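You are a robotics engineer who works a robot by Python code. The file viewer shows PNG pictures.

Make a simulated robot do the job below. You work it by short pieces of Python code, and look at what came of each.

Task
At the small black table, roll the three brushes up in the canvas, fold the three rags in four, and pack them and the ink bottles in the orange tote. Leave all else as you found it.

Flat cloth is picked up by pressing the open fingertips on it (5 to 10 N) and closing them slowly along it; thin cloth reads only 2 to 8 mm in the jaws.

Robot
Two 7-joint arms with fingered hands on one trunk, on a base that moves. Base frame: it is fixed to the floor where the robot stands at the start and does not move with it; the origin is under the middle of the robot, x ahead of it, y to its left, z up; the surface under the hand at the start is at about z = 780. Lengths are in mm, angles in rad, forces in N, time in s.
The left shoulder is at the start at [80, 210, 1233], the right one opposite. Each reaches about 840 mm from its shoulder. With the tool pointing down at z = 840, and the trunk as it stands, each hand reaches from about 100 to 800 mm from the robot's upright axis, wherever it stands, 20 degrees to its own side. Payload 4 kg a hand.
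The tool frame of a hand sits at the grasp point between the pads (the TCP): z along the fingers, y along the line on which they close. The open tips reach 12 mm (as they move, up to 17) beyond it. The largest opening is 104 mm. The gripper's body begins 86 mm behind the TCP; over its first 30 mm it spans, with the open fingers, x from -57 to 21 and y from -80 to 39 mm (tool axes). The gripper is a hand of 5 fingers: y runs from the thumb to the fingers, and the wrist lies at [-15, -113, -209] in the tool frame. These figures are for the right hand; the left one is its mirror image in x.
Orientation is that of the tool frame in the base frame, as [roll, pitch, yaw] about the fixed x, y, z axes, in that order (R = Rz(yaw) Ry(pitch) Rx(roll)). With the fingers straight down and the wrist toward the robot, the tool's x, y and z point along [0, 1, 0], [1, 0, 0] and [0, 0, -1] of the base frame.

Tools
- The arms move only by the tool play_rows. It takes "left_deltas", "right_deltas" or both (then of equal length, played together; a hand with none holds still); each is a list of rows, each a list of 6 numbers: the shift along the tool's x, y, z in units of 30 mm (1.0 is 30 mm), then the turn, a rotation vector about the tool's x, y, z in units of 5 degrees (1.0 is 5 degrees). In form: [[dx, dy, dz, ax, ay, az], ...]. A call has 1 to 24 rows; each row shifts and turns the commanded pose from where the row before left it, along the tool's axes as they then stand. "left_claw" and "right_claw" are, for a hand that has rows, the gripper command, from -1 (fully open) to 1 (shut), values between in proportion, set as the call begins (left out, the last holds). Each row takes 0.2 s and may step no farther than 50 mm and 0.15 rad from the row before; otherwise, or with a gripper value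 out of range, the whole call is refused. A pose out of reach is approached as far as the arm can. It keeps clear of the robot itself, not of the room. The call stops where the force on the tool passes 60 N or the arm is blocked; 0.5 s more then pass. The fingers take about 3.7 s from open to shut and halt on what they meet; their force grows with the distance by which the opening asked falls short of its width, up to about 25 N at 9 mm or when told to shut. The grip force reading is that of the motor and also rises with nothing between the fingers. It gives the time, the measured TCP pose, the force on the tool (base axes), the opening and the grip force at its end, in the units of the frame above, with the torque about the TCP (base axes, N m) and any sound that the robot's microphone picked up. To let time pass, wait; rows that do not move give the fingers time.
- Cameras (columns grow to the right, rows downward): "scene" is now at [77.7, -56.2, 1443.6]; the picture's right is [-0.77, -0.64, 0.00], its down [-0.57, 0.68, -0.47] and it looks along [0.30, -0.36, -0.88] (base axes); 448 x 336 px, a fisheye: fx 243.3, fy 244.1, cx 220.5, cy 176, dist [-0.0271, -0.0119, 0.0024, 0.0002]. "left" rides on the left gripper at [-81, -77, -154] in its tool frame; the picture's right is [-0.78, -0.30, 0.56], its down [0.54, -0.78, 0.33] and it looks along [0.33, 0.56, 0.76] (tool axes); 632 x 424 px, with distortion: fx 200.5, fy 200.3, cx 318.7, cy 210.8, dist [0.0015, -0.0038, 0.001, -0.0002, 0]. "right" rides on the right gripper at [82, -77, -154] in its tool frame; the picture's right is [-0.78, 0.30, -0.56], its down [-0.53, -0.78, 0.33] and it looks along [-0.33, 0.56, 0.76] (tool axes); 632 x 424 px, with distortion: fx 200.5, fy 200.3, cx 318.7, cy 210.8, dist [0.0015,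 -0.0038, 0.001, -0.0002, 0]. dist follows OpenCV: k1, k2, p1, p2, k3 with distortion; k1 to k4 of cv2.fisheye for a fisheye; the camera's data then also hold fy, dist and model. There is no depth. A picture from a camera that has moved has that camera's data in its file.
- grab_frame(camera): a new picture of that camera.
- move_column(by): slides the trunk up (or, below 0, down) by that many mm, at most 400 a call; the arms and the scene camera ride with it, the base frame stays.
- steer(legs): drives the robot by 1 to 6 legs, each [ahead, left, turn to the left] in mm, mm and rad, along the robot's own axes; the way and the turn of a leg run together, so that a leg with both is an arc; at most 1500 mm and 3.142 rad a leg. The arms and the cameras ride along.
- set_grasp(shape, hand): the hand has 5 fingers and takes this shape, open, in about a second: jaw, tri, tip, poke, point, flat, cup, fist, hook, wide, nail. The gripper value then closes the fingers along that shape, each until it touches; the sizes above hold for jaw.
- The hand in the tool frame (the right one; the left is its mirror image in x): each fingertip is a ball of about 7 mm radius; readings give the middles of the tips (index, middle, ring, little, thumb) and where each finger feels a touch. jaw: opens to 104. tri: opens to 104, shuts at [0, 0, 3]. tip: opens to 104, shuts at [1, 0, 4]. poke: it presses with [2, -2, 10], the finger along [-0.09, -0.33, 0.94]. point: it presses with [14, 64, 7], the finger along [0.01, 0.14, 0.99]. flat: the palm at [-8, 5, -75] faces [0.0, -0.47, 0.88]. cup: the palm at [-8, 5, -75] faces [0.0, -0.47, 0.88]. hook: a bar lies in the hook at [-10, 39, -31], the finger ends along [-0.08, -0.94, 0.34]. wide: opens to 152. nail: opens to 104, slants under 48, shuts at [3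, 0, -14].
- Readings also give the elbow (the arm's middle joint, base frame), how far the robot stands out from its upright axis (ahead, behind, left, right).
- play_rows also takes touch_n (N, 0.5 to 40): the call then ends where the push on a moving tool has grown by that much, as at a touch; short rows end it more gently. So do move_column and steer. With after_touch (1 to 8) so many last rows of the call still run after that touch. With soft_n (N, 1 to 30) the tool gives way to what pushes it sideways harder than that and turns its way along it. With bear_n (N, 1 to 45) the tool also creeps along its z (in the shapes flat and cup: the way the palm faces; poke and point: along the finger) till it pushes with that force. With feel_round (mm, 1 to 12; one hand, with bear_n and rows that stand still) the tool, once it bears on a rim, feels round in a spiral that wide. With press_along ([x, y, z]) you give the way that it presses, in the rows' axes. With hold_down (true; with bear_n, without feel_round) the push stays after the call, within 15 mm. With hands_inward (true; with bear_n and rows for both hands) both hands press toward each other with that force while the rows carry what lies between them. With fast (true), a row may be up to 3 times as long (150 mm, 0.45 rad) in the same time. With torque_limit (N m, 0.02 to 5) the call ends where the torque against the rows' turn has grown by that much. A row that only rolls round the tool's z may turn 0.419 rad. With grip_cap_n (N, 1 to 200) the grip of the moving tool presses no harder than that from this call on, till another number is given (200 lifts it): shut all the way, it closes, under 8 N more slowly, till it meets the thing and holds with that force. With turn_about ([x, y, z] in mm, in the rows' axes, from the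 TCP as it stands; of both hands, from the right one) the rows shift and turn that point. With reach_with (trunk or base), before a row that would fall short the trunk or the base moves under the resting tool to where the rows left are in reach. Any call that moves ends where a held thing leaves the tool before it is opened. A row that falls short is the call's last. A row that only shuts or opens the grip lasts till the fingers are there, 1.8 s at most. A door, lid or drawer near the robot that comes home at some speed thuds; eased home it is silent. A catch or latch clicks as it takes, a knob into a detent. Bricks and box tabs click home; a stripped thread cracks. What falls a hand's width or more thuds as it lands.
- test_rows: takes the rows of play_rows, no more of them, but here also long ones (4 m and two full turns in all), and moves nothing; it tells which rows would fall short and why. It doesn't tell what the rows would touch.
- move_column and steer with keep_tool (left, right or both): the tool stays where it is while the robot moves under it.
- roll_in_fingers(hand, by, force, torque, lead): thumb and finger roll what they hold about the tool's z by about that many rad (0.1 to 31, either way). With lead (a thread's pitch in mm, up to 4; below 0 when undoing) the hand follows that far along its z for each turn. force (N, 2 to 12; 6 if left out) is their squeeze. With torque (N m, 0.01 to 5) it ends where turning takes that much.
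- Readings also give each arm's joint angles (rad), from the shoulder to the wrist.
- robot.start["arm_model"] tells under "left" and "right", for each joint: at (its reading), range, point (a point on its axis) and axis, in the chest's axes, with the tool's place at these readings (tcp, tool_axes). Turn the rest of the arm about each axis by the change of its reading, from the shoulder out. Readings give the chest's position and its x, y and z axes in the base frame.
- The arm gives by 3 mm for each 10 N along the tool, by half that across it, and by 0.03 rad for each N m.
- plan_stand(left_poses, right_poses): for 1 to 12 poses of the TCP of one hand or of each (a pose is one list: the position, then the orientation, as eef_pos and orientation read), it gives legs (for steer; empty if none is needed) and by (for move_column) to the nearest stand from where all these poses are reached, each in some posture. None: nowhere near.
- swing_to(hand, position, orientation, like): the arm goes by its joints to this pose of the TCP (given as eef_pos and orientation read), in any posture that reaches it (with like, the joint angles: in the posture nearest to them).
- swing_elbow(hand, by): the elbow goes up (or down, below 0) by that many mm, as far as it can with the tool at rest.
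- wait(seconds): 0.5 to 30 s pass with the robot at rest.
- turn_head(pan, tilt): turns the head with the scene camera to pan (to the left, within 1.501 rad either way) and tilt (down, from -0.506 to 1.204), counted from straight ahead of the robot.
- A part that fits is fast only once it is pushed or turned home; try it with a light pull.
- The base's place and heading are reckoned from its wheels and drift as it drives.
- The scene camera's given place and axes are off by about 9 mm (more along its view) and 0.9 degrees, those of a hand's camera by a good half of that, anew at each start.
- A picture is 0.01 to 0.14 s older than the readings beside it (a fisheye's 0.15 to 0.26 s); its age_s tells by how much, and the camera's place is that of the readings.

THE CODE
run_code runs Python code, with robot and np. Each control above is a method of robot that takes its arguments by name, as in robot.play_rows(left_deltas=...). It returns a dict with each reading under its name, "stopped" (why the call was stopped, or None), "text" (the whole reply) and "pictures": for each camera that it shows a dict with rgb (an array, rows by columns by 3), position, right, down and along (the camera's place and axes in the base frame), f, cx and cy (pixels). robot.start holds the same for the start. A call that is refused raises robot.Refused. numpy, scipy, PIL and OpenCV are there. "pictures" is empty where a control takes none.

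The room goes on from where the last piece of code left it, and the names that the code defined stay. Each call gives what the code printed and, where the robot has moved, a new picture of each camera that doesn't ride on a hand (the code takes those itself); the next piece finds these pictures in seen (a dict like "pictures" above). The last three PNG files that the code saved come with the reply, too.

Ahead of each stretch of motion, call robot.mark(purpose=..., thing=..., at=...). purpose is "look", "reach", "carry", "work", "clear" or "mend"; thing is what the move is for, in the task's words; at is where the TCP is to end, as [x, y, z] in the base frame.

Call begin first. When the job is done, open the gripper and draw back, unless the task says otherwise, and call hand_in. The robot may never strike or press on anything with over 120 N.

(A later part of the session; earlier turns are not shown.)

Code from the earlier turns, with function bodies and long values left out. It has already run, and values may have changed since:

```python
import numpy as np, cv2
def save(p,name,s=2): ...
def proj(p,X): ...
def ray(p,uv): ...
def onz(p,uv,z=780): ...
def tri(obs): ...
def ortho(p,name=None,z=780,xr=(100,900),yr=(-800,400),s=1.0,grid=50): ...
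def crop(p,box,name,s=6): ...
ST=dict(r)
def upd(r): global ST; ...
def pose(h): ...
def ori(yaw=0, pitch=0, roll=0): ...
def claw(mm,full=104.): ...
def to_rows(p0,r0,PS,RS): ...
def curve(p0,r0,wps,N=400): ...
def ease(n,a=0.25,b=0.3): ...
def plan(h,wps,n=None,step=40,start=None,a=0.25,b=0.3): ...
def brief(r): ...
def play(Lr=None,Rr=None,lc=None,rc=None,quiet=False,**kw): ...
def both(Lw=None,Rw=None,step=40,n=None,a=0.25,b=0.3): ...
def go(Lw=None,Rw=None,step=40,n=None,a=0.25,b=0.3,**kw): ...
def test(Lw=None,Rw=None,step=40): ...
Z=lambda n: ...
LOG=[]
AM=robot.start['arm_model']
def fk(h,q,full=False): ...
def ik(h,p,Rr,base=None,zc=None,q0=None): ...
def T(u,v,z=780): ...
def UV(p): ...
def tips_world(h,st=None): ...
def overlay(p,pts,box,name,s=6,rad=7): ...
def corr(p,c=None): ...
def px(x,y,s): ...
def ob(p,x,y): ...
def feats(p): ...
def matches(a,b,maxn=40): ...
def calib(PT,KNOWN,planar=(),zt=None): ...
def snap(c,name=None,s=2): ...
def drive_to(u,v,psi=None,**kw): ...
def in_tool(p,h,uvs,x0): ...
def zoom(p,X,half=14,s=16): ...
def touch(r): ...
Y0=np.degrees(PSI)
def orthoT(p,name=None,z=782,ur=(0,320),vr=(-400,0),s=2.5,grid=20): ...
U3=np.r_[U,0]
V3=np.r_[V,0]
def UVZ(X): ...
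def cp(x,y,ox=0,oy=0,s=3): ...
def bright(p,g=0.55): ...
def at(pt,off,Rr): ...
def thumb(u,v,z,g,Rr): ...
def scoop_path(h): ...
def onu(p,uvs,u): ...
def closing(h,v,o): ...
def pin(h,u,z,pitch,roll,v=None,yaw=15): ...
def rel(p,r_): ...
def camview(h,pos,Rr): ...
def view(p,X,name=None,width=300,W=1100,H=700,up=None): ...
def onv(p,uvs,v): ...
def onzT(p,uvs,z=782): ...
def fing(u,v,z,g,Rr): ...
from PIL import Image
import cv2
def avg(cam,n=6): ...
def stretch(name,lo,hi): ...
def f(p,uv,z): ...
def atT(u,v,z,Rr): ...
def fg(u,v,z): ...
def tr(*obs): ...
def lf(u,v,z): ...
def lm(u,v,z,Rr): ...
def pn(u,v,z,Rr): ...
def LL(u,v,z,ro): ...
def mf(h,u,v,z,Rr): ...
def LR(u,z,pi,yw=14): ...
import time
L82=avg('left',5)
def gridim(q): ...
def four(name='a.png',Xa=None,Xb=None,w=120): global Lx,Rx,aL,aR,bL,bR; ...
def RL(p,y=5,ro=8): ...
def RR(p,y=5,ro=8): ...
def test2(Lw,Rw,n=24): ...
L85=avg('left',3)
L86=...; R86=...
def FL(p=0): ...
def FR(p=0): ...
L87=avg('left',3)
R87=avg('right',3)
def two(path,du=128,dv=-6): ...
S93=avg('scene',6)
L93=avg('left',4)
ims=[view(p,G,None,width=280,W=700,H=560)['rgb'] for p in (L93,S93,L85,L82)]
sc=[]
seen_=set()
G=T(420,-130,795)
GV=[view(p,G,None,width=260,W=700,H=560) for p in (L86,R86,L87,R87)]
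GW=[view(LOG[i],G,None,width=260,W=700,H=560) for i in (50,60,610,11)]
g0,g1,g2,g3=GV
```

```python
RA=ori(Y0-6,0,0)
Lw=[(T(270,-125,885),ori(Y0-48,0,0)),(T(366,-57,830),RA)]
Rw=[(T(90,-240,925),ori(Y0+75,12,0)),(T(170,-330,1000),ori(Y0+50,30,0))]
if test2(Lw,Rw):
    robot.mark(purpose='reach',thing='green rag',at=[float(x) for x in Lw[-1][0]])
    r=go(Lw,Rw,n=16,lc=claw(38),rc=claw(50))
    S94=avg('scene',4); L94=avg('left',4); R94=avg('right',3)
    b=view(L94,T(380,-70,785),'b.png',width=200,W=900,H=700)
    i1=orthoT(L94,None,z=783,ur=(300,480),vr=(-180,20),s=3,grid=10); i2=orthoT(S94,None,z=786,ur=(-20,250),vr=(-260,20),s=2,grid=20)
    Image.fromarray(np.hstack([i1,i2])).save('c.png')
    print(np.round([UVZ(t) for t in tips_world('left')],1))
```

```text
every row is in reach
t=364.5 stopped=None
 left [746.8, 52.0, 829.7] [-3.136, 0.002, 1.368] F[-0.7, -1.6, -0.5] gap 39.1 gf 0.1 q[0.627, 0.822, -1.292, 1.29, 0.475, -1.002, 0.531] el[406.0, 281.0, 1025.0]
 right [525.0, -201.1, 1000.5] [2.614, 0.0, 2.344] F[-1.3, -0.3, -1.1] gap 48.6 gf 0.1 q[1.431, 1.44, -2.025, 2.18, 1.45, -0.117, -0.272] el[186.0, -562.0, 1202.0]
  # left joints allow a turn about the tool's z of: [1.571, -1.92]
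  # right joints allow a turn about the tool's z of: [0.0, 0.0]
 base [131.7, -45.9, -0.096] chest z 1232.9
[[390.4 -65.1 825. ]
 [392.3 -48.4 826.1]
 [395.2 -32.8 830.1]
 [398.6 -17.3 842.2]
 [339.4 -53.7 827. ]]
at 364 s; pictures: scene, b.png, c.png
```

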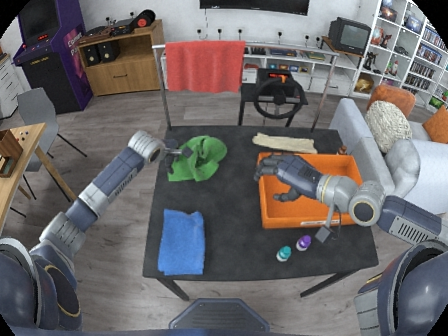

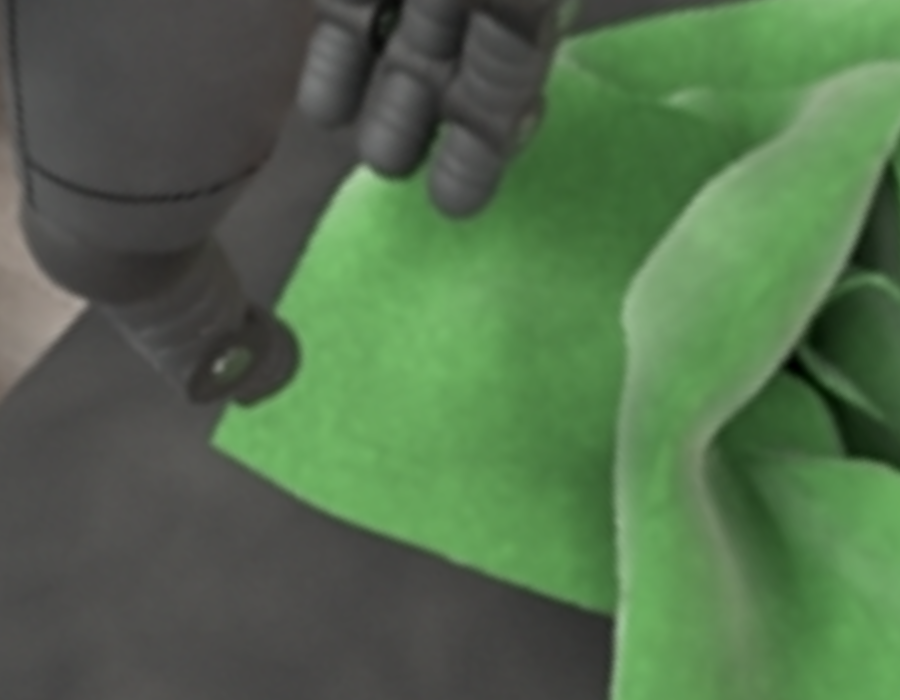

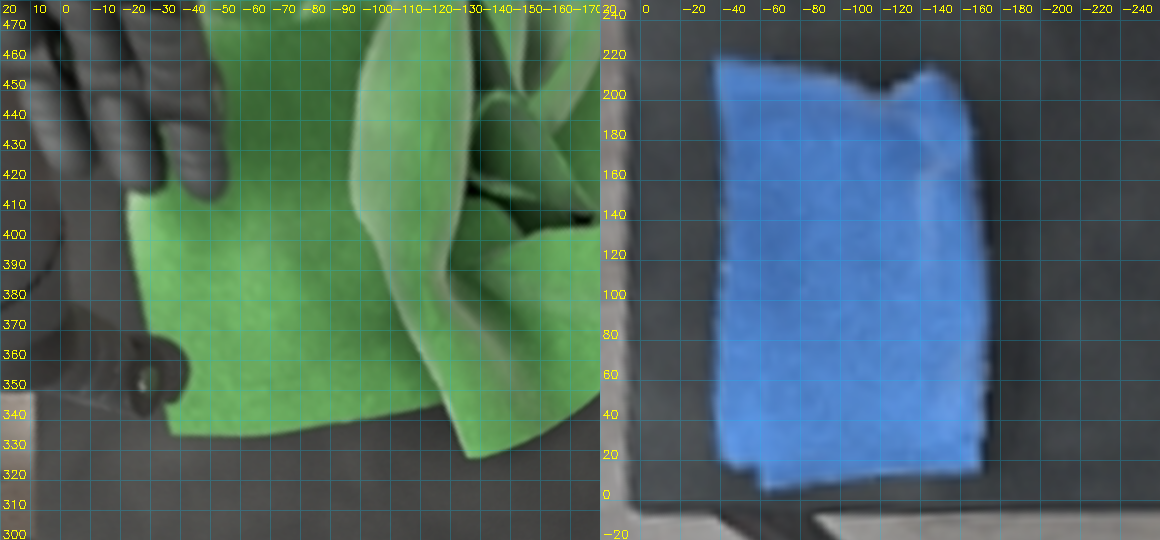

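```python
Lw=[(T(369.5,-56,795),RA)]
robot.mark(purpose='reach',thing='green rag',at=[float(x) for x in Lw[-1][0]])
go(Lw,None,n=4,quiet=True)
r=play(Z(4),None,bear_n=8,hold_down=True)
print(np.round([UVZ(t) for t in tips_world('left')],1))
L95=avg('left',3); b=view(L95,pose('left')[0],None,width=160,W=700,H=600)
r=play(Z(9),None,lc=1,bear_n=8)
print(np.round(ST['left_fingertips'],1))
L96=avg('left',3); c=view(L96,pose('left')[0],None,width=160,W=700,H=600)
Image.fromarray(np.hstack([gridim(b),gridim(c)])).save('b.png')
```

```text
t=366.9 stopped=None
 left [751.2, 51.3, 793.4] [3.138, 0.0, 1.368] F[-1.4, -0.3, 8.8] gap 37.4 gf 0.0 q[0.595, 0.778, -1.292, 1.182, 0.438, -0.892, 0.522] el[402.0, 271.0, 1016.0]
 right [524.9, -201.0, 1000.1] [2.615, 0.0, 2.346] F[-2.0, -0.6, 0.0] gap 48.6 gf 0.0 q[1.428, 1.436, -2.025, 2.176, 1.45, -0.117, -0.272] el[187.0, -562.0, 1202.0]
  # left_mean force: [-0.88, 0.37, 5.86]
  # left_still pressing with: 8
  # right_mean force: [-1.67, -0.61, -0.55]
  # left joints allow a turn about the tool's z of: [1.396, -1.745]
 base [131.7, -45.9, -0.096] chest z 1233.0
[[394.8 -65.4 788.9]
 [396.8 -48.7 790.1]
 [399.7 -33.  794.1]
 [402.9 -17.6 806.2]
 [343.8 -53.9 790.5]]
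t=370.4 stopped=None
 left [751.2, 51.7, 793.8] [3.133, 0.0, 1.367] F[-0.2, 1.1, 8.1] gap 0.0 gf 13.7 q[0.599, 0.775, -1.292, 1.185, 0.433, -0.888, 0.52] el[401.0, 271.0, 1015.0]
 right [524.8, -200.9, 1000.3] [2.615, 0.0, 2.346] F[-2.1, -0.1, -0.7] gap 48.6 gf 0.1 q[1.428, 1.436, -2.023, 2.176, 1.45, -0.119, -0.272] el[187.0, -562.0, 1202.0]
  # left_mean force: [-0.46, 1.22, 7.61]
  # right_mean force: [-2.11, -0.1, -0.67]
  # left joints allow a turn about the tool's z of: [1.396, -1.745]
 base [131.7, -45.9, -0.096] chest z 1233.0
[[ -6.1   4.7   4.8]
 [ 10.8   6.5   3.7]
 [ 26.9  -0.3   1.2]
 [ 40.8   0.4 -11.9]
 [  0.6  -8.9   4.4]]
at 370 s; pictures: scene, b.png
```

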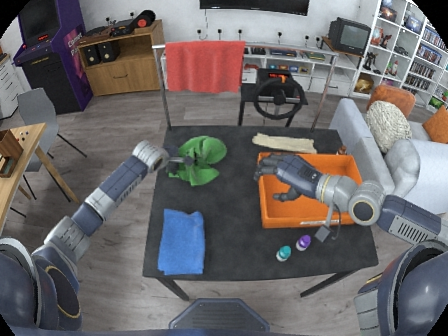

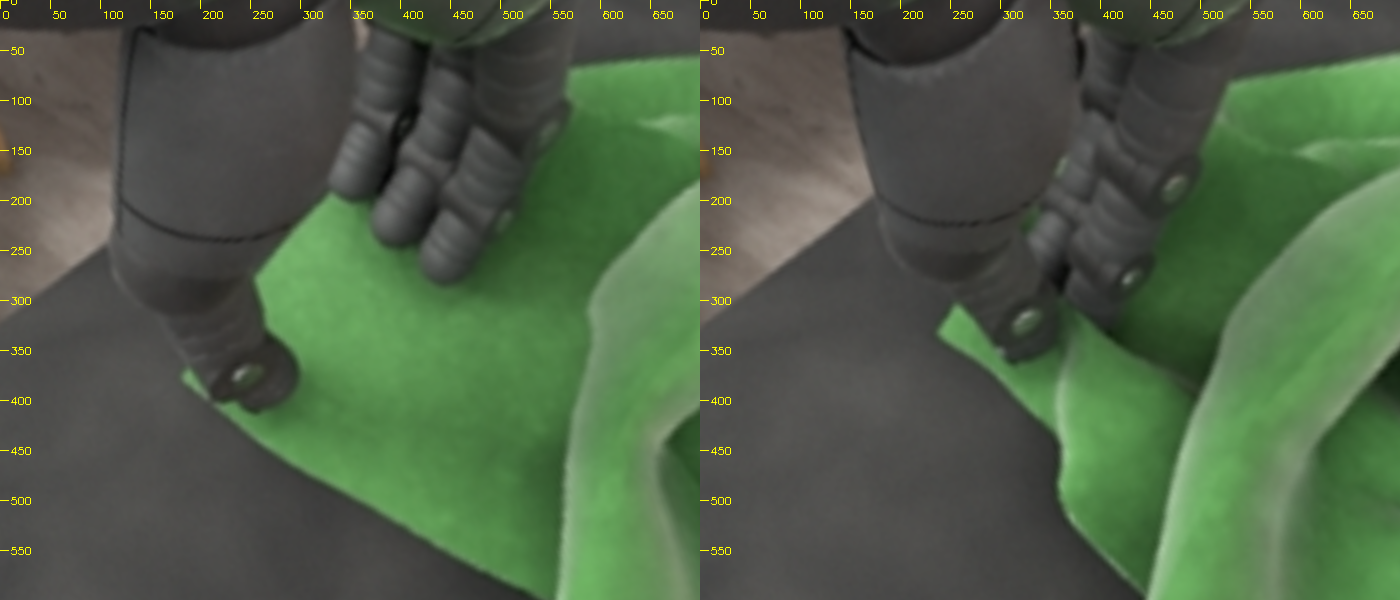

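```python
print(np.round(AM['right']['range'],2).tolist())
Lw=[(T(372,-62,860),RA),(T(385,-110,1080),ori(Y0-6,10,0)),(T(380,-130,1290),ori(Y0-6,25,0))]
Rw=[(T(205,-350,1045),ori(Y0+46,30,0)),(T(250,-350,1100),ori(Y0+42,35,0))]
test2(Lw,Rw)
for yw,pt in [(42,35),(50,45),(60,55),(30,60),(75,60),(20,70)]:
    print(yw,pt,ik('right',T(330,-220,1060),ori(Y0+yw,pt,0)))
```

```text
[[-1.87, 1.87], [-1.15, 2.16], [-2.57, 2.57], [0.03, 2.57], [-2.86, 2.86], [-2.01, 2.01], [-3.0, 3.0]]
every row is in reach
42 35 (0.0, array([ 0.76,  1.08, -1.42,  1.79,  0.74, -0.58,  0.38]), array([ 352., -473., 1089.]))
50 45 (0.0, array([ 0.86,  1.12, -1.58,  1.71,  1.25, -0.19, -0.13]), array([ 335., -493., 1103.]))
60 55 (0.0, array([ 0.8 ,  1.4 , -1.93,  1.53,  0.83,  0.46,  0.53]), array([ 366., -504., 1190.]))
30 60 (0.0, array([ 0.72,  0.28, -1.14,  1.82,  0.38, -0.24, -0.1 ]), array([ 234., -330.,  943.]))
75 60 (0.0, array([ 0.55,  0.72, -0.85,  1.23,  2.15, -1.05, -1.45]), array([ 336., -388., 1000.]))
20 70 (0.1, array([ 1.6 , -0.21, -1.83,  1.74, -1.31,  0.17,  1.14]), array([ 183., -202.,  939.]))
at 370 s; pictures: scene
```

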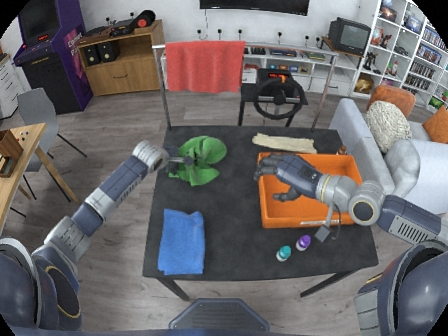

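```python
robot.mark(purpose='carry',thing='green rag',at=[float(x) for x in Lw[-1][0]])
r=go(Lw,Rw,n=20,a=0.35,b=0.3)
print(np.round(ST['left_fingertips'],1))
time.sleep(1.0)
S97=avg('scene',5); L97=avg('left',3); R97=avg('right',4)
X=T(380,-130,1060)
a=view(S97,X,None,width=420,W=630,H=800); c=view(R97,X,None,width=520,W=700,H=800)
Image.fromarray(np.hstack([gridim(a),gridim(c)])).save('b.png')
Image.fromarray(np.hstack([L97['rgb'],R97['rgb']])).save('a.png')
```

```text
t=375.0 stopped=None
 left [754.9, -23.5, 1284.2] [2.71, -0.003, 1.365] F[0.9, 0.4, -0.9] gap 0.0 gf 13.9 q[0.347, 1.587, -0.819, 1.508, 0.668, -1.567, 0.679] el[517.0, 244.0, 1223.0]
 right [603.3, -227.9, 1099.8] [2.536, -0.003, 2.198] F[0.5, -0.1, -2.7] gap 48.6 gf 0.1 q[1.34, 1.517, -1.642, 2.086, 1.395, -0.283, 0.099] el[212.0, -563.0, 1217.0]
  # left joints allow a turn about the tool's z of: [1.92, -1.222]
  # right joints allow a turn about the tool's z of: [0.0, 0.0]
 base [131.7, -45.9, -0.096] chest z 1231.8
[[ -6.1   4.7   4.8]
 [ 10.7   6.2   4.9]
 [ 26.9  -0.3   1.2]
 [ 40.8   0.4 -11.9]
 [  0.6  -8.9   4.4]]
at 380 s; pictures: scene, b.png, a.png
```

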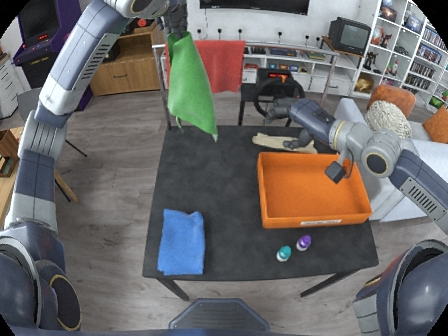

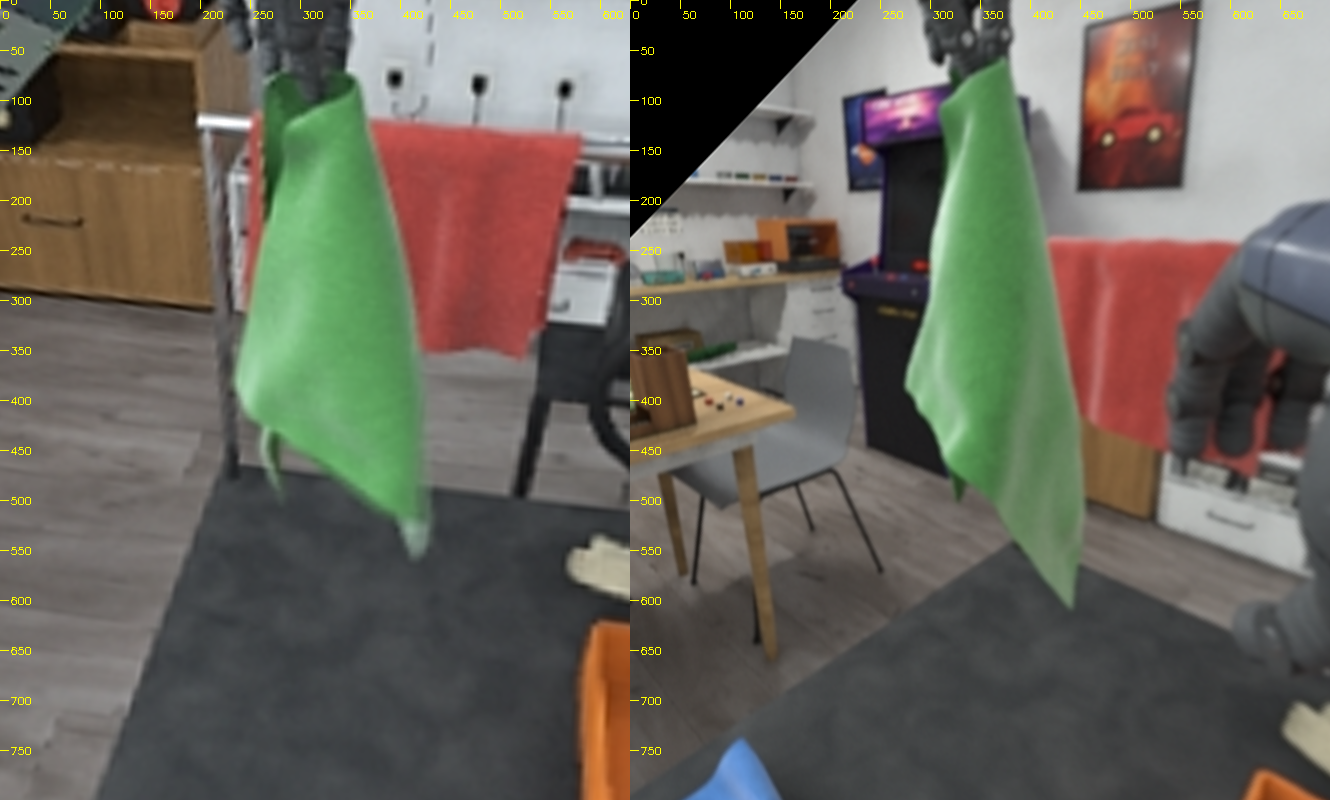

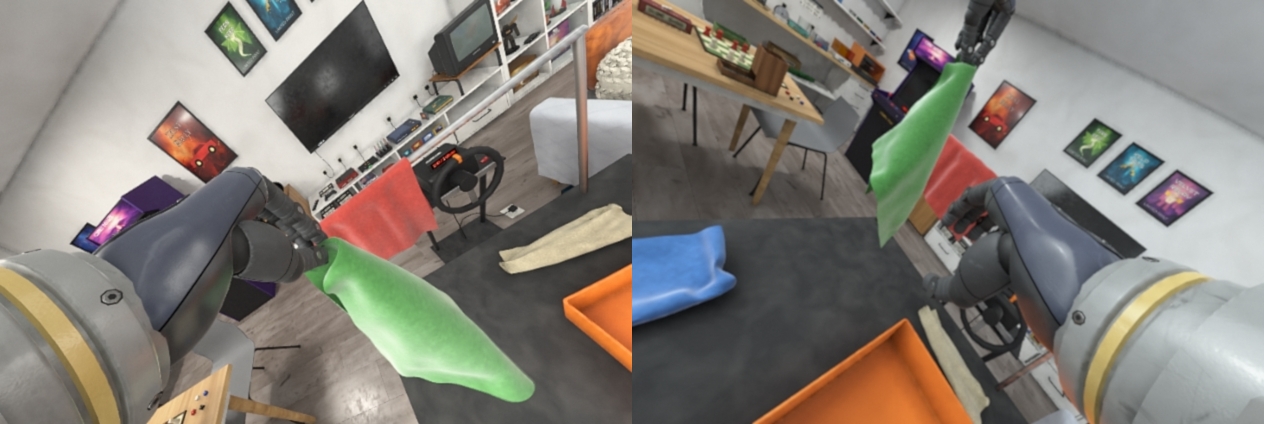

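```python
S98=avg('scene',8); L98=avg('left',4); R98=avg('right',6)
X=T(360,-110,1040)
a=view(S98,X,None,width=230,W=460,H=800); c=view(R98,X,None,width=260,W=470,H=800); b=view(L98,X,None,width=260,W=470,H=800,up=U3)
Image.fromarray(np.hstack([gridim(a),gridim(c),gridim(b)])).save('b.png')
X2=pose('left')[0]-[0,0,30]
a2=view(S98,X2,None,width=160,W=460,H=500); c2=view(R98,X2,None,width=160,W=470,H=500); b2=view(L98,X2,None,width=160,W=470,H=500)
Image.fromarray(np.hstack([gridim(a2),gridim(c2),gridim(b2)])).save('a.png')
for p in (S98,L98,R98): print(np.round(UVZ(p['position'])))
```

```text
[-130. -224. 1469.]
[ 241. -197. 1389.]
[  84. -394. 1189.]
at 380 s; pictures: b.png, a.png
```

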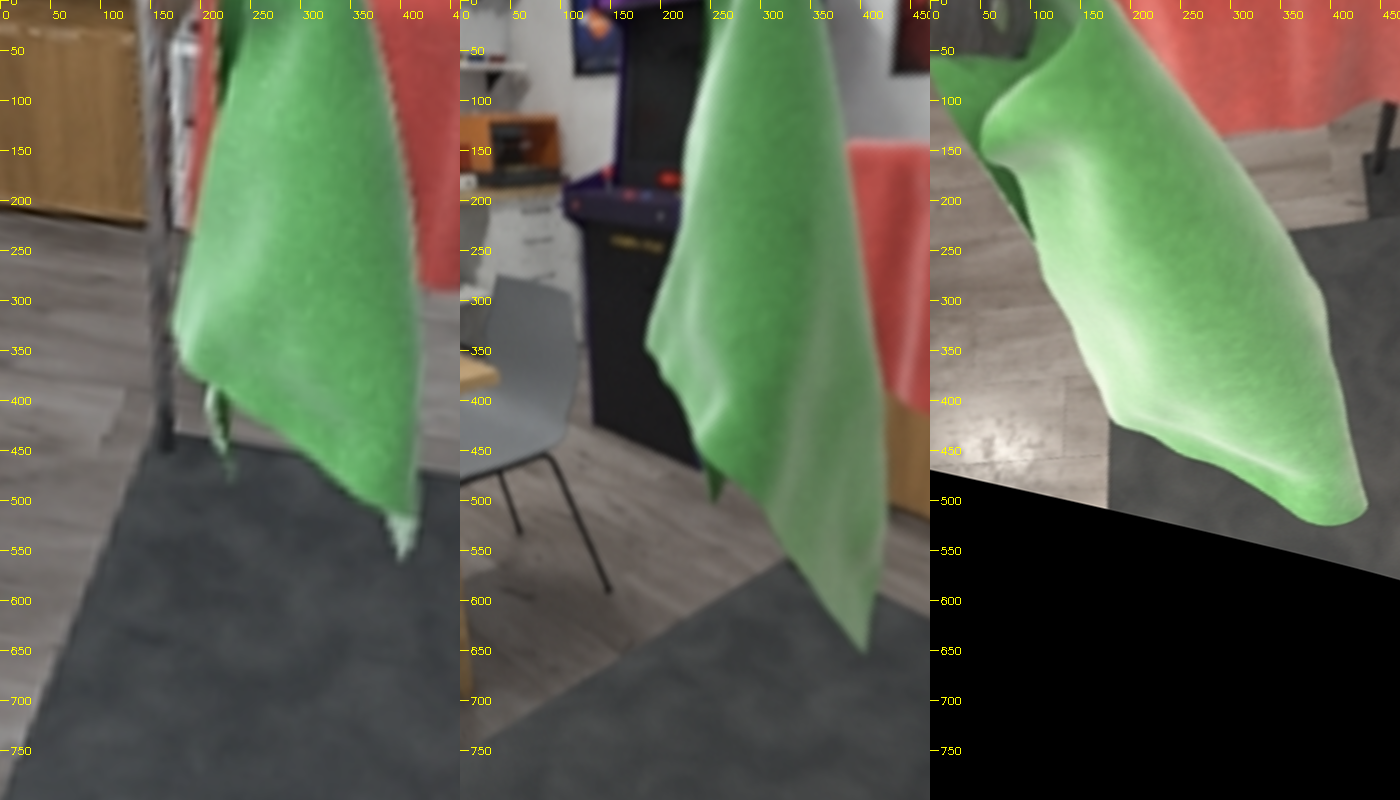

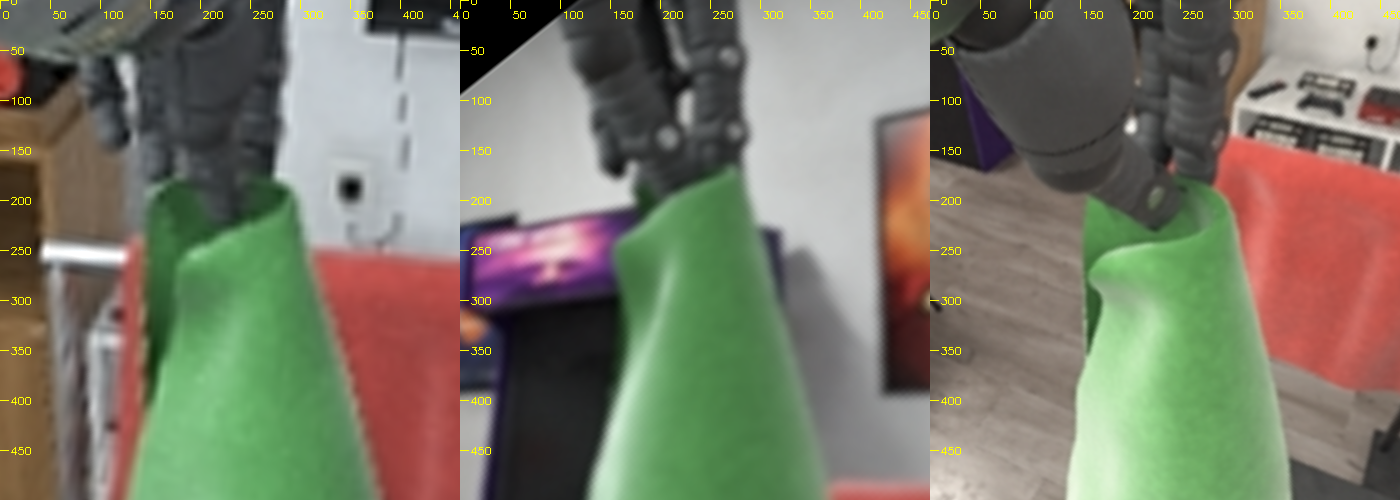

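```python
A_=UVZ(pose('left')[0]); print(np.round(A_,1))
for nm,ob in [('left-bottom',[(a,(175,335)),(c,(187,347)),(b,(185,420))]),('left-bottom ac',[(a,(175,335)),(c,(187,347))]),('low tip',[(a,(402,560)),(c,(405,652))]),('rear tip',[(a,(232,480)),(c,(255,502))]),
              ('knee',[(a2,(178,263)),(c2,(157,245)),(b2,(160,272))]),('front bottom',[(a,(395,515)),(b,(400,523))]),('kink',[(c,(240,440)),(b,(360,485))])]:
    o=tr(*ob); print(nm,o,np.round(np.linalg.norm(o[0]-A_)))
a3=view(S98,T(330,-90,1050),None,width=130,W=460,H=600); c3=view(R98,T(330,-90,1050),None,width=130,W=470,H=600); b3=view(L98,T(330,-90,1050),None,width=130,W=470,H=600,up=U3)
Image.fromarray(np.hstack([gridim(a3),gridim(c3),gridim(b3)])).save('a.png')
```

```text
[ 381.2 -131.  1284.2]
left-bottom (array([ 343.9,  -89.6, 1076.2]), ([10.8, 6.4, 5.5],)) 215.0
left-bottom ac (array([ 357.4,  -80.2, 1070. ]), ([6.7, 6.7],)) 221.0
low tip (array([ 406.6, -202.5,  896.8]), ([0.4, 0.4],)) 395.0
rear tip (array([ 378.7, -107.1,  967.6]), ([1.0, 1.0],)) 318.0
knee (array([ 359.7, -115.5, 1256. ]), ([1.8, 1.1, 1.1],)) 39.0
front bottom (array([ 288.3, -197.8, 1050.2]), ([3.9, 3.9],)) 260.0
kink (array([ 304.5, -174.4, 1053.3]), ([2.9, 2.9],)) 247.0
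at 380 s; pictures: a.png
```

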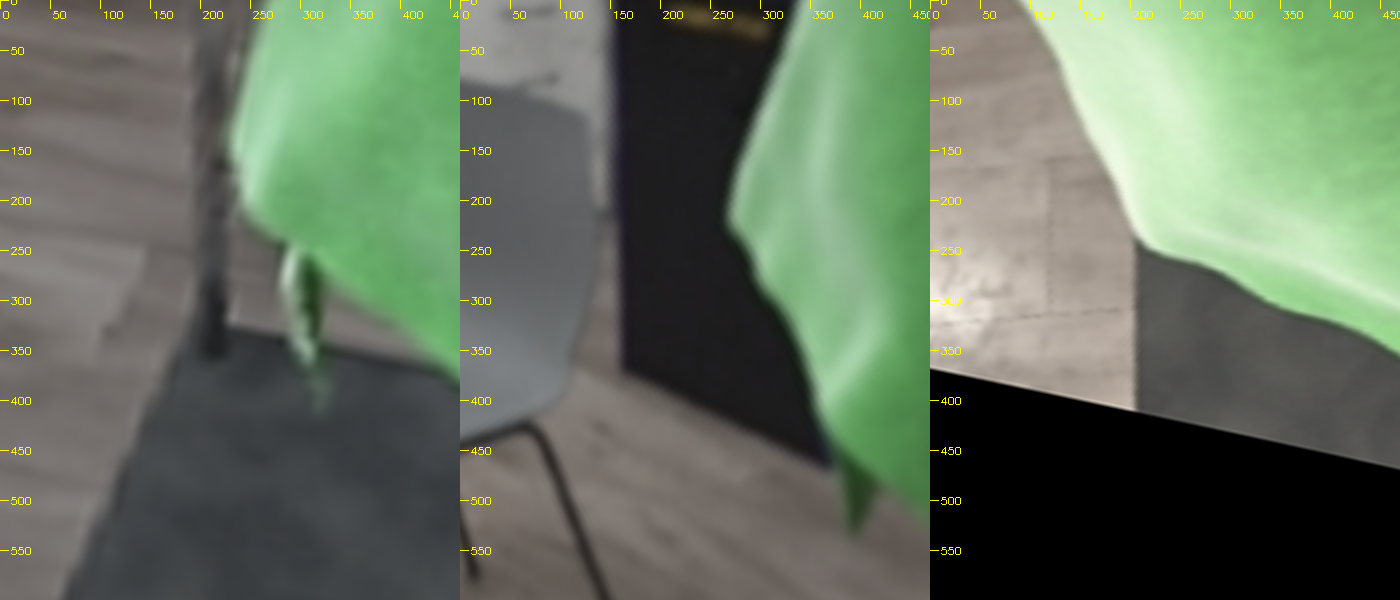

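```python
rg=np.array(AM['left']['range'])
for yw in (-20,10,35,55):
  for pt,ro in ((25,0),(25,45),(45,45),(45,70),(65,65)):
    Rr=ori(Y0+yw,pt,ro); e,q,el=ik('left',T(370,-130,1290),Rr)
    y=Rr.apply([0,1,0]); x=Rr.apply([-1,0,0]); z=Rr.apply([0,0,1])
    print(yw,pt,ro,'err',e,q,'margin',np.round(np.min(np.minimum(q-rg[:,0],rg[:,1]-q)),2),'T az',round(np.degrees(np.arctan2(y@V3,y@U3))),'T el',round(np.degrees(np.arcsin(y[2]))),'hem dip',round(np.degrees(np.arcsin(-x[2]))),'long dip',round(np.degrees(np.arcsin(-z[2]))))
```

```text
-20 25 0 err 0.0 [ 0.48  1.59 -0.81  1.53  0.94 -1.41  0.49] margin 0.57 T az -20 T el 25 hem dip 0 long dip 65
-20 25 45 err 0.0 [ 0.34  1.69 -1.06  1.62  0.56 -1.56  0.18] margin 0.45 T az -38 T el 17 hem dip 45 long dip 40
-20 45 45 err 0.0 [ 0.54  1.48 -1.03  1.85  0.44 -1.18  0.13] margin 0.68 T az -55 T el 30 hem dip 45 long dip 30
-20 45 70 err 0.0 [ 0.54  1.52 -1.16  1.88  0.32 -1.18 -0.12] margin 0.64 T az -63 T el 14 hem dip 70 long dip 14
-20 65 65 err 0.0 [ 0.8   1.44 -1.22  1.9   0.43 -0.59 -0.14] margin 0.67 T az -83 T el 23 hem dip 65 long dip 10
10 25 0 err 0.0 [ 0.32  1.78 -1.06  1.49  0.68 -1.71  1.05] margin 0.3 T az 10 T el 25 hem dip 0 long dip 65
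10 25 45 err 0.0 [ 0.04  1.86 -1.33  1.26  0.47 -1.89  0.5 ] margin 0.12 T az -8 T el 17 hem dip 45 long dip 40
10 45 45 err 0.0 [ 0.2   1.62 -1.2   1.62  0.12 -1.74  0.42] margin 0.27 T az -25 T el 30 hem dip 45 long dip 30
10 45 70 err 0.0 [ 0.14  1.6  -1.26  1.58  0.03 -1.76  0.03] margin 0.25 T az -33 T el 14 hem dip 70 long dip 14
10 65 65 err 0.0 [ 0.41  1.5  -1.26  1.85 -0.02 -1.39  0.12] margin 0.62 T az -53 T el 23 hem dip 65 long dip 10
35 25 0 err 0.0 [ 0.1   1.94 -1.33  1.23  0.69 -1.95  1.37] margin 0.06 T az 35 T el 25 hem dip 0 long dip 65
35 25 45 err 0.0 [-0.27  1.98 -1.77  0.72  0.71 -1.99  0.67] margin 0.02 T az 17 T el 17 hem dip 45 long dip 40
35 45 45 err 0.0 [-0.06  1.85 -1.55  1.19  0.31 -1.99  0.69] margin 0.02 T az 0 T el 30 hem dip 45 long dip 30
35 45 70 err 0.0 [-0.47  1.26 -0.42  1.11 -1.09 -1.7  -0.35] margin 0.31 T az -8 T el 14 hem dip 70 long dip 14
35 65 65 err 0.0 [-0.12  1.19 -0.83  1.52 -0.7  -1.64 -0.24] margin 0.37 T az -28 T el 23 hem dip 65 long dip 10
55 25 0 err 0.0 [-0.14  2.12 -1.82  0.88  1.03 -1.99  1.6 ] margin 0.02 T az 55 T el 25 hem dip 0 long dip 65
55 25 45 err 13.4 [-0.58  1.86 -1.79  0.05  0.48 -1.99  0.58] margin 0.02 T az 37 T el 17 hem dip 45 long dip 40
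55 45 45 err 0.0 [-0.38  1.98 -2.16  0.68  0.81 -1.99  0.83] margin 0.02 T az 20 T el 30 hem dip 45 long dip 30
55 45 70 err 0.0 [-0.43  1.86 -2.02  0.52  0.56 -1.99  0.32] margin 0.02 T az 12 T el 14 hem dip 70 long dip 14
55 65 65 err 0.0 [-0.43  1.21 -0.52  1.11 -1.15 -1.68 -0.21] margin 0.33 T az -8 T el 23 hem dip 65 long dip 10
at 380 s; pictures: none, as the robot has not moved
```

```python
RAh=ori(Y0+12,48,62)
Lw=[(T(375,-120,1275),RAh)]
if test2(Lw,None):
    robot.mark(purpose='work',thing='green rag',at=[float(x) for x in Lw[-1][0]])
    r=go(Lw,None,n=13)
    print(np.round(ST['left_fingertips'],1))
    time.sleep(1.5)
    S99=avg('scene',6); L99=avg('left',3); R99=avg('right',5)
    X=T(375,-120,1070)
    a=view(S99,X,None,width=270,W=460,H=800); c=view(R99,X,None,width=290,W=470,H=800); b=view(L99,X,None,width=300,W=470,H=800,up=U3)
    Image.fromarray(np.hstack([gridim(a),gridim(c),gridim(b)])).save('b.png')
```

```text
every row is in reach
t=383.6 stopped=None
 left [749.6, -12.0, 1275.1] [2.312, -1.081, 1.669] F[1.3, -0.3, -0.4] gap 0.0 gf 13.9 q[0.258, 1.784, -1.463, 1.634, 0.253, -1.676, 0.401] el[516.0, 223.0, 1293.0]
 right [603.2, -228.3, 1099.6] [2.534, -0.003, 2.199] F[0.5, -0.2, -2.7] gap 48.6 gf 0.1 q[1.34, 1.517, -1.642, 2.086, 1.396, -0.283, 0.099] el[212.0, -563.0, 1217.0]
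  # left joints allow a turn about the tool's z of: [0.873, -2.269]
 base [131.7, -45.9, -0.096] chest z 1231.7
[[ -6.1   4.7   4.8]
 [ 10.7   6.2   4.9]
 [ 26.9  -0.3   1.2]
 [ 40.8   0.4 -11.9]
 [  0.9  -8.7   4.7]]
at 386 s; pictures: scene, b.png
```

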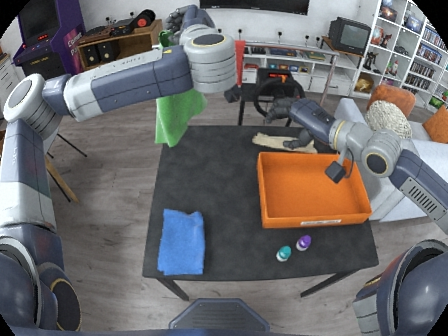

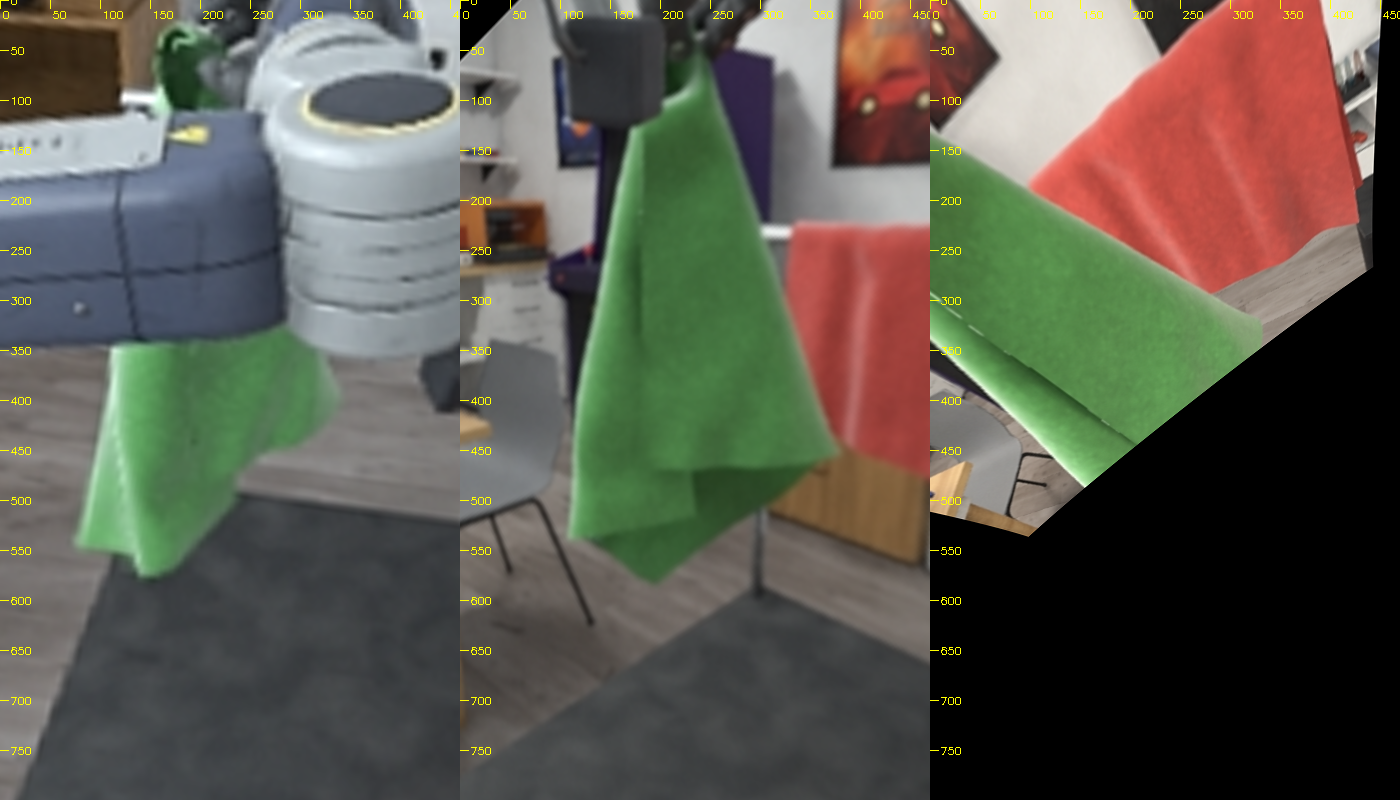

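```python
R99=avg('right',10); S99=avg('scene',10); L99=avg('left',6)
X=T(345,-125,1030)
a=view(S99,X,None,width=240,W=700,H=700); c=view(R99,X,None,width=240,W=700,H=700)
def enh(q,g0=3.0):
    im=q['rgb'].astype(float); g=im[...,1]; bl=cv2.GaussianBlur(g,(0,0),12); o=np.clip(128+(cv2.GaussianBlur(g,(0,0),1.2)-bl)*g0*2+(bl-128)*0.6,0,255).astype(np.uint8)
    return dict(q,rgb=np.dstack([o]*3))
Image.fromarray(np.vstack([np.hstack([gridim(a),gridim(c)]),np.hstack([gridim(enh(a)),gridim(enh(c))])])).save('b.png')
Image.fromarray(L99['rgb']).resize((1264,848),Image.LANCZOS).save('a.png')
print(np.round(UVZ(L99['position'])))
```

```text
[ 230. -228. 1227.]
at 386 s; pictures: b.png, a.png
```

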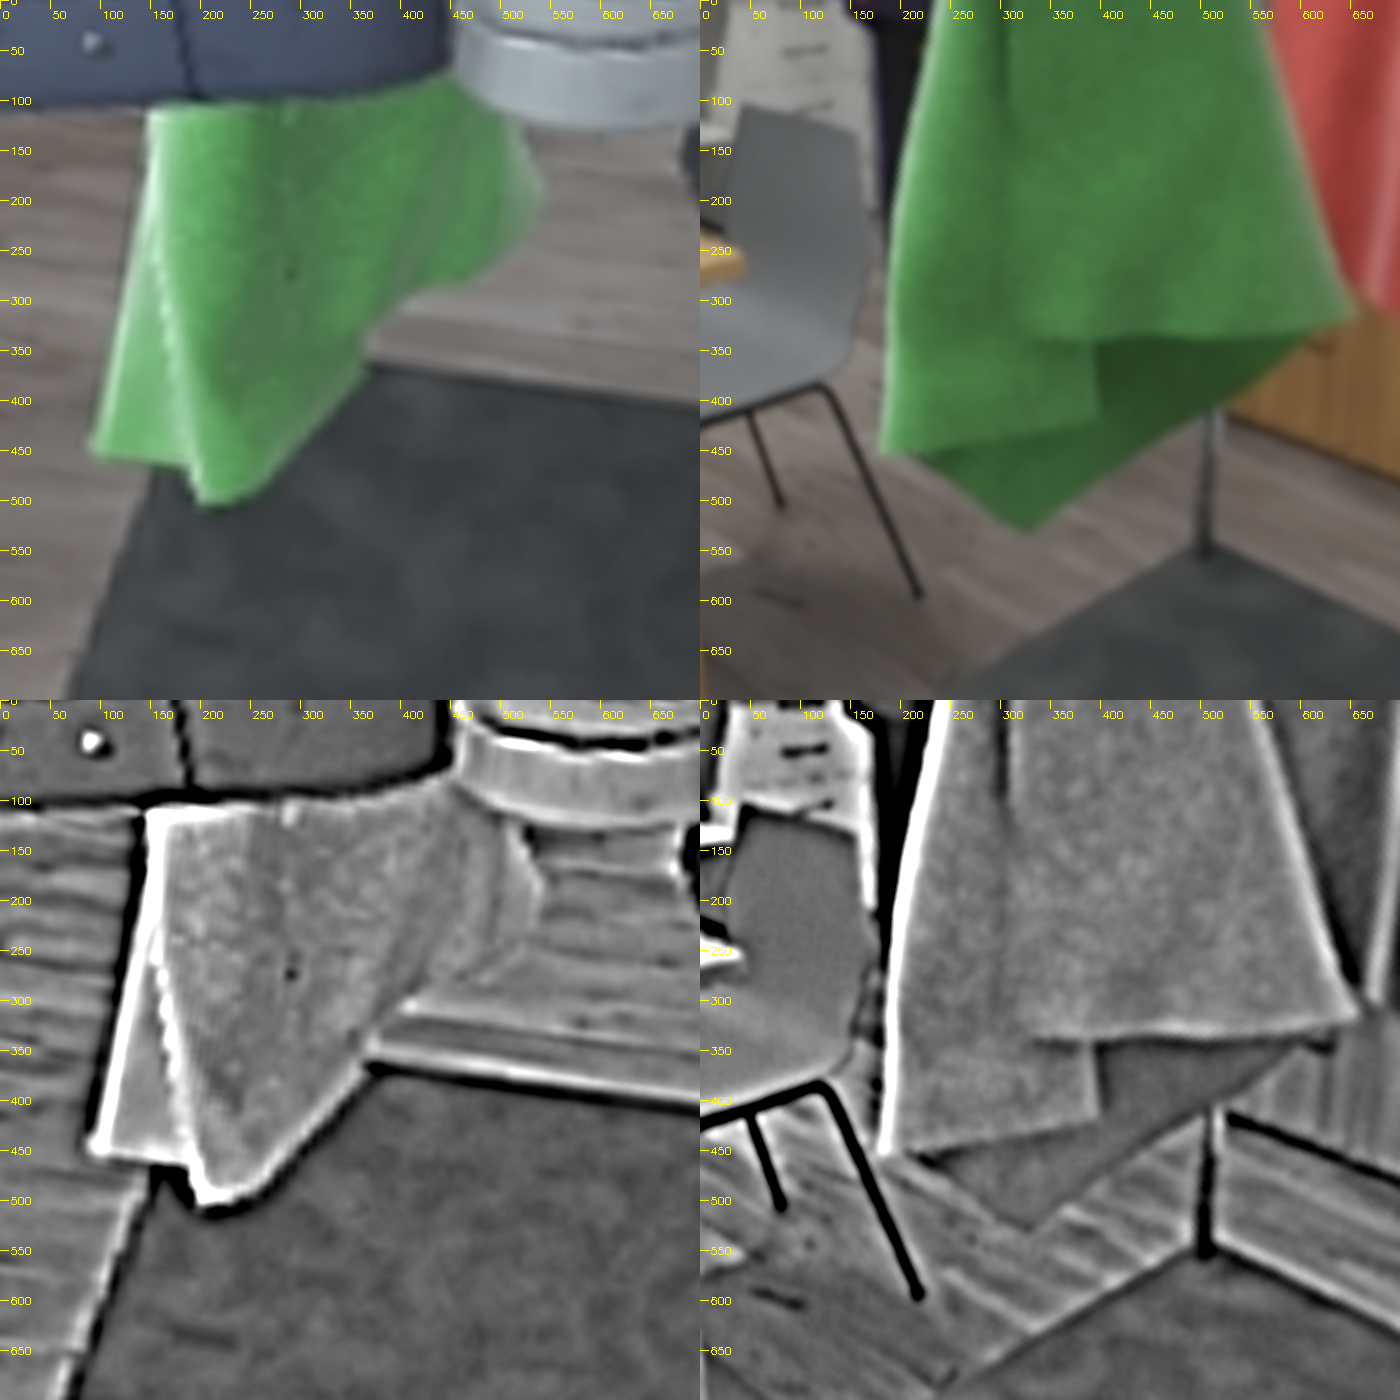

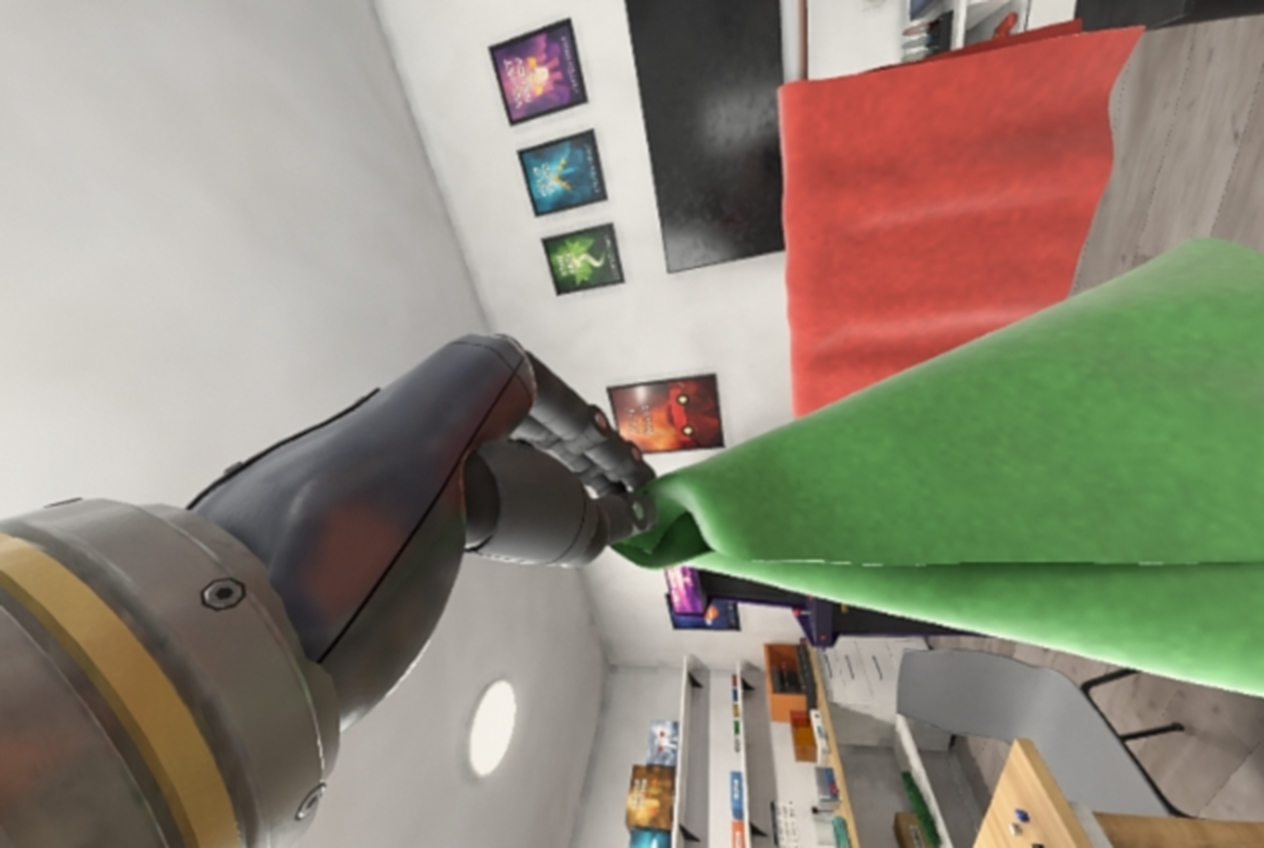

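```python
A_=UVZ(pose('left')[0]); print(np.round(A_,1))
for nm,ob in [('D',[(a,(365,370)),(c,(398,420))]),('C',[(a,(90,450)),(c,(327,530))]),('B',[(a,(293,282)),(c,(315,342))]),('lobe',[(a,(535,200)),(c,(655,315))]),('Dfold',[(a,(215,503)),(c,(182,452))])]:
    o=tr(*ob); print(nm,o,np.round(np.linalg.norm(o[0]-A_)))
# epipolar lines of the long edge seen in c, drawn in a
im=cv2.resize(a['rgb'],None,fx=1,fy=1).copy()
for k,px in enumerate([(315,342),(392,339),(480,334),(570,328),(655,315),(303,60),(305,200)]):
    d=ray(c,px)[0]; pts=c['position']+np.linspace(300,520,12)[:,None]*d; uv=proj(a,pts)
    cv2.polylines(im,[uv.astype(np.int32)],False,(255,0,0),1); cv2.putText(im,str(k),tuple(uv[4].astype(int).tolist()),0,0.5,(255,255,0),1)
Image.fromarray(im).save('a.png')
# hem line from left cam plane x right cam rays
def plane(p,u1,u2):
    n=np.cross(ray(p,u1)[0],ray(p,u2)[0]); return n/np.linalg.norm(n),p['position']
n,o=plane(L99,(760/2,560/2),(1260/2,565/2))
for px in [(298,5),(303,60),(305,200),(315,342)]:
    d=ray(c,px)[0]; t=((o-c['position'])@n)/(d@n); print(px,np.round(UVZ(c['position']+t*d),1), round(float(d@n),2))
n,o=plane(a,(288,110),(293,275))
for px in [(298,5),(303,60),(305,200),(315,342)]:
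    d=ray(c,px)[0]; t=((o-c['position'])@n)/(d@n); print(px,np.round(UVZ(c['position']+t*d),1), round(float(d@n),2))
```

```text
[ 374.8 -120.1 1275.1]
D (array([ 371.3, -124.6,  995.2]), ([1.3, 1.3],)) 280.0
C (array([467.7,  23.8, 836.4]), ([4.4, 4.4],)) 471.0
B (array([ 363.1,  -97.1, 1028.1]), ([10.3, 10.3],)) 248.0
lobe (array([ 449.9, -176.6, 1026.8]), ([2.9, 2.9],)) 265.0
Dfold (array([299.2, -87.5, 993.2]), ([0.0, 0.0],)) 294.0
(298, 5) [ 292.9 -159.6 1151.7] 0.03
(303, 60) [ 330.9 -118.9 1128.8] 0.03
(305, 200) [ 373.   -71.8 1066.7] 0.02
(315, 342) [662.3 241.3 831.7] 0.01
(298, 5) [ 340.3 -106.5 1143.2] 0.56
(303, 60) [ 342.5 -106.  1125.9] 0.55
(305, 200) [ 342.2 -106.2 1079.8] 0.54
(315, 342) [ 346.8 -105.2 1026.5] 0.51
at 386 s; pictures: a.png
```

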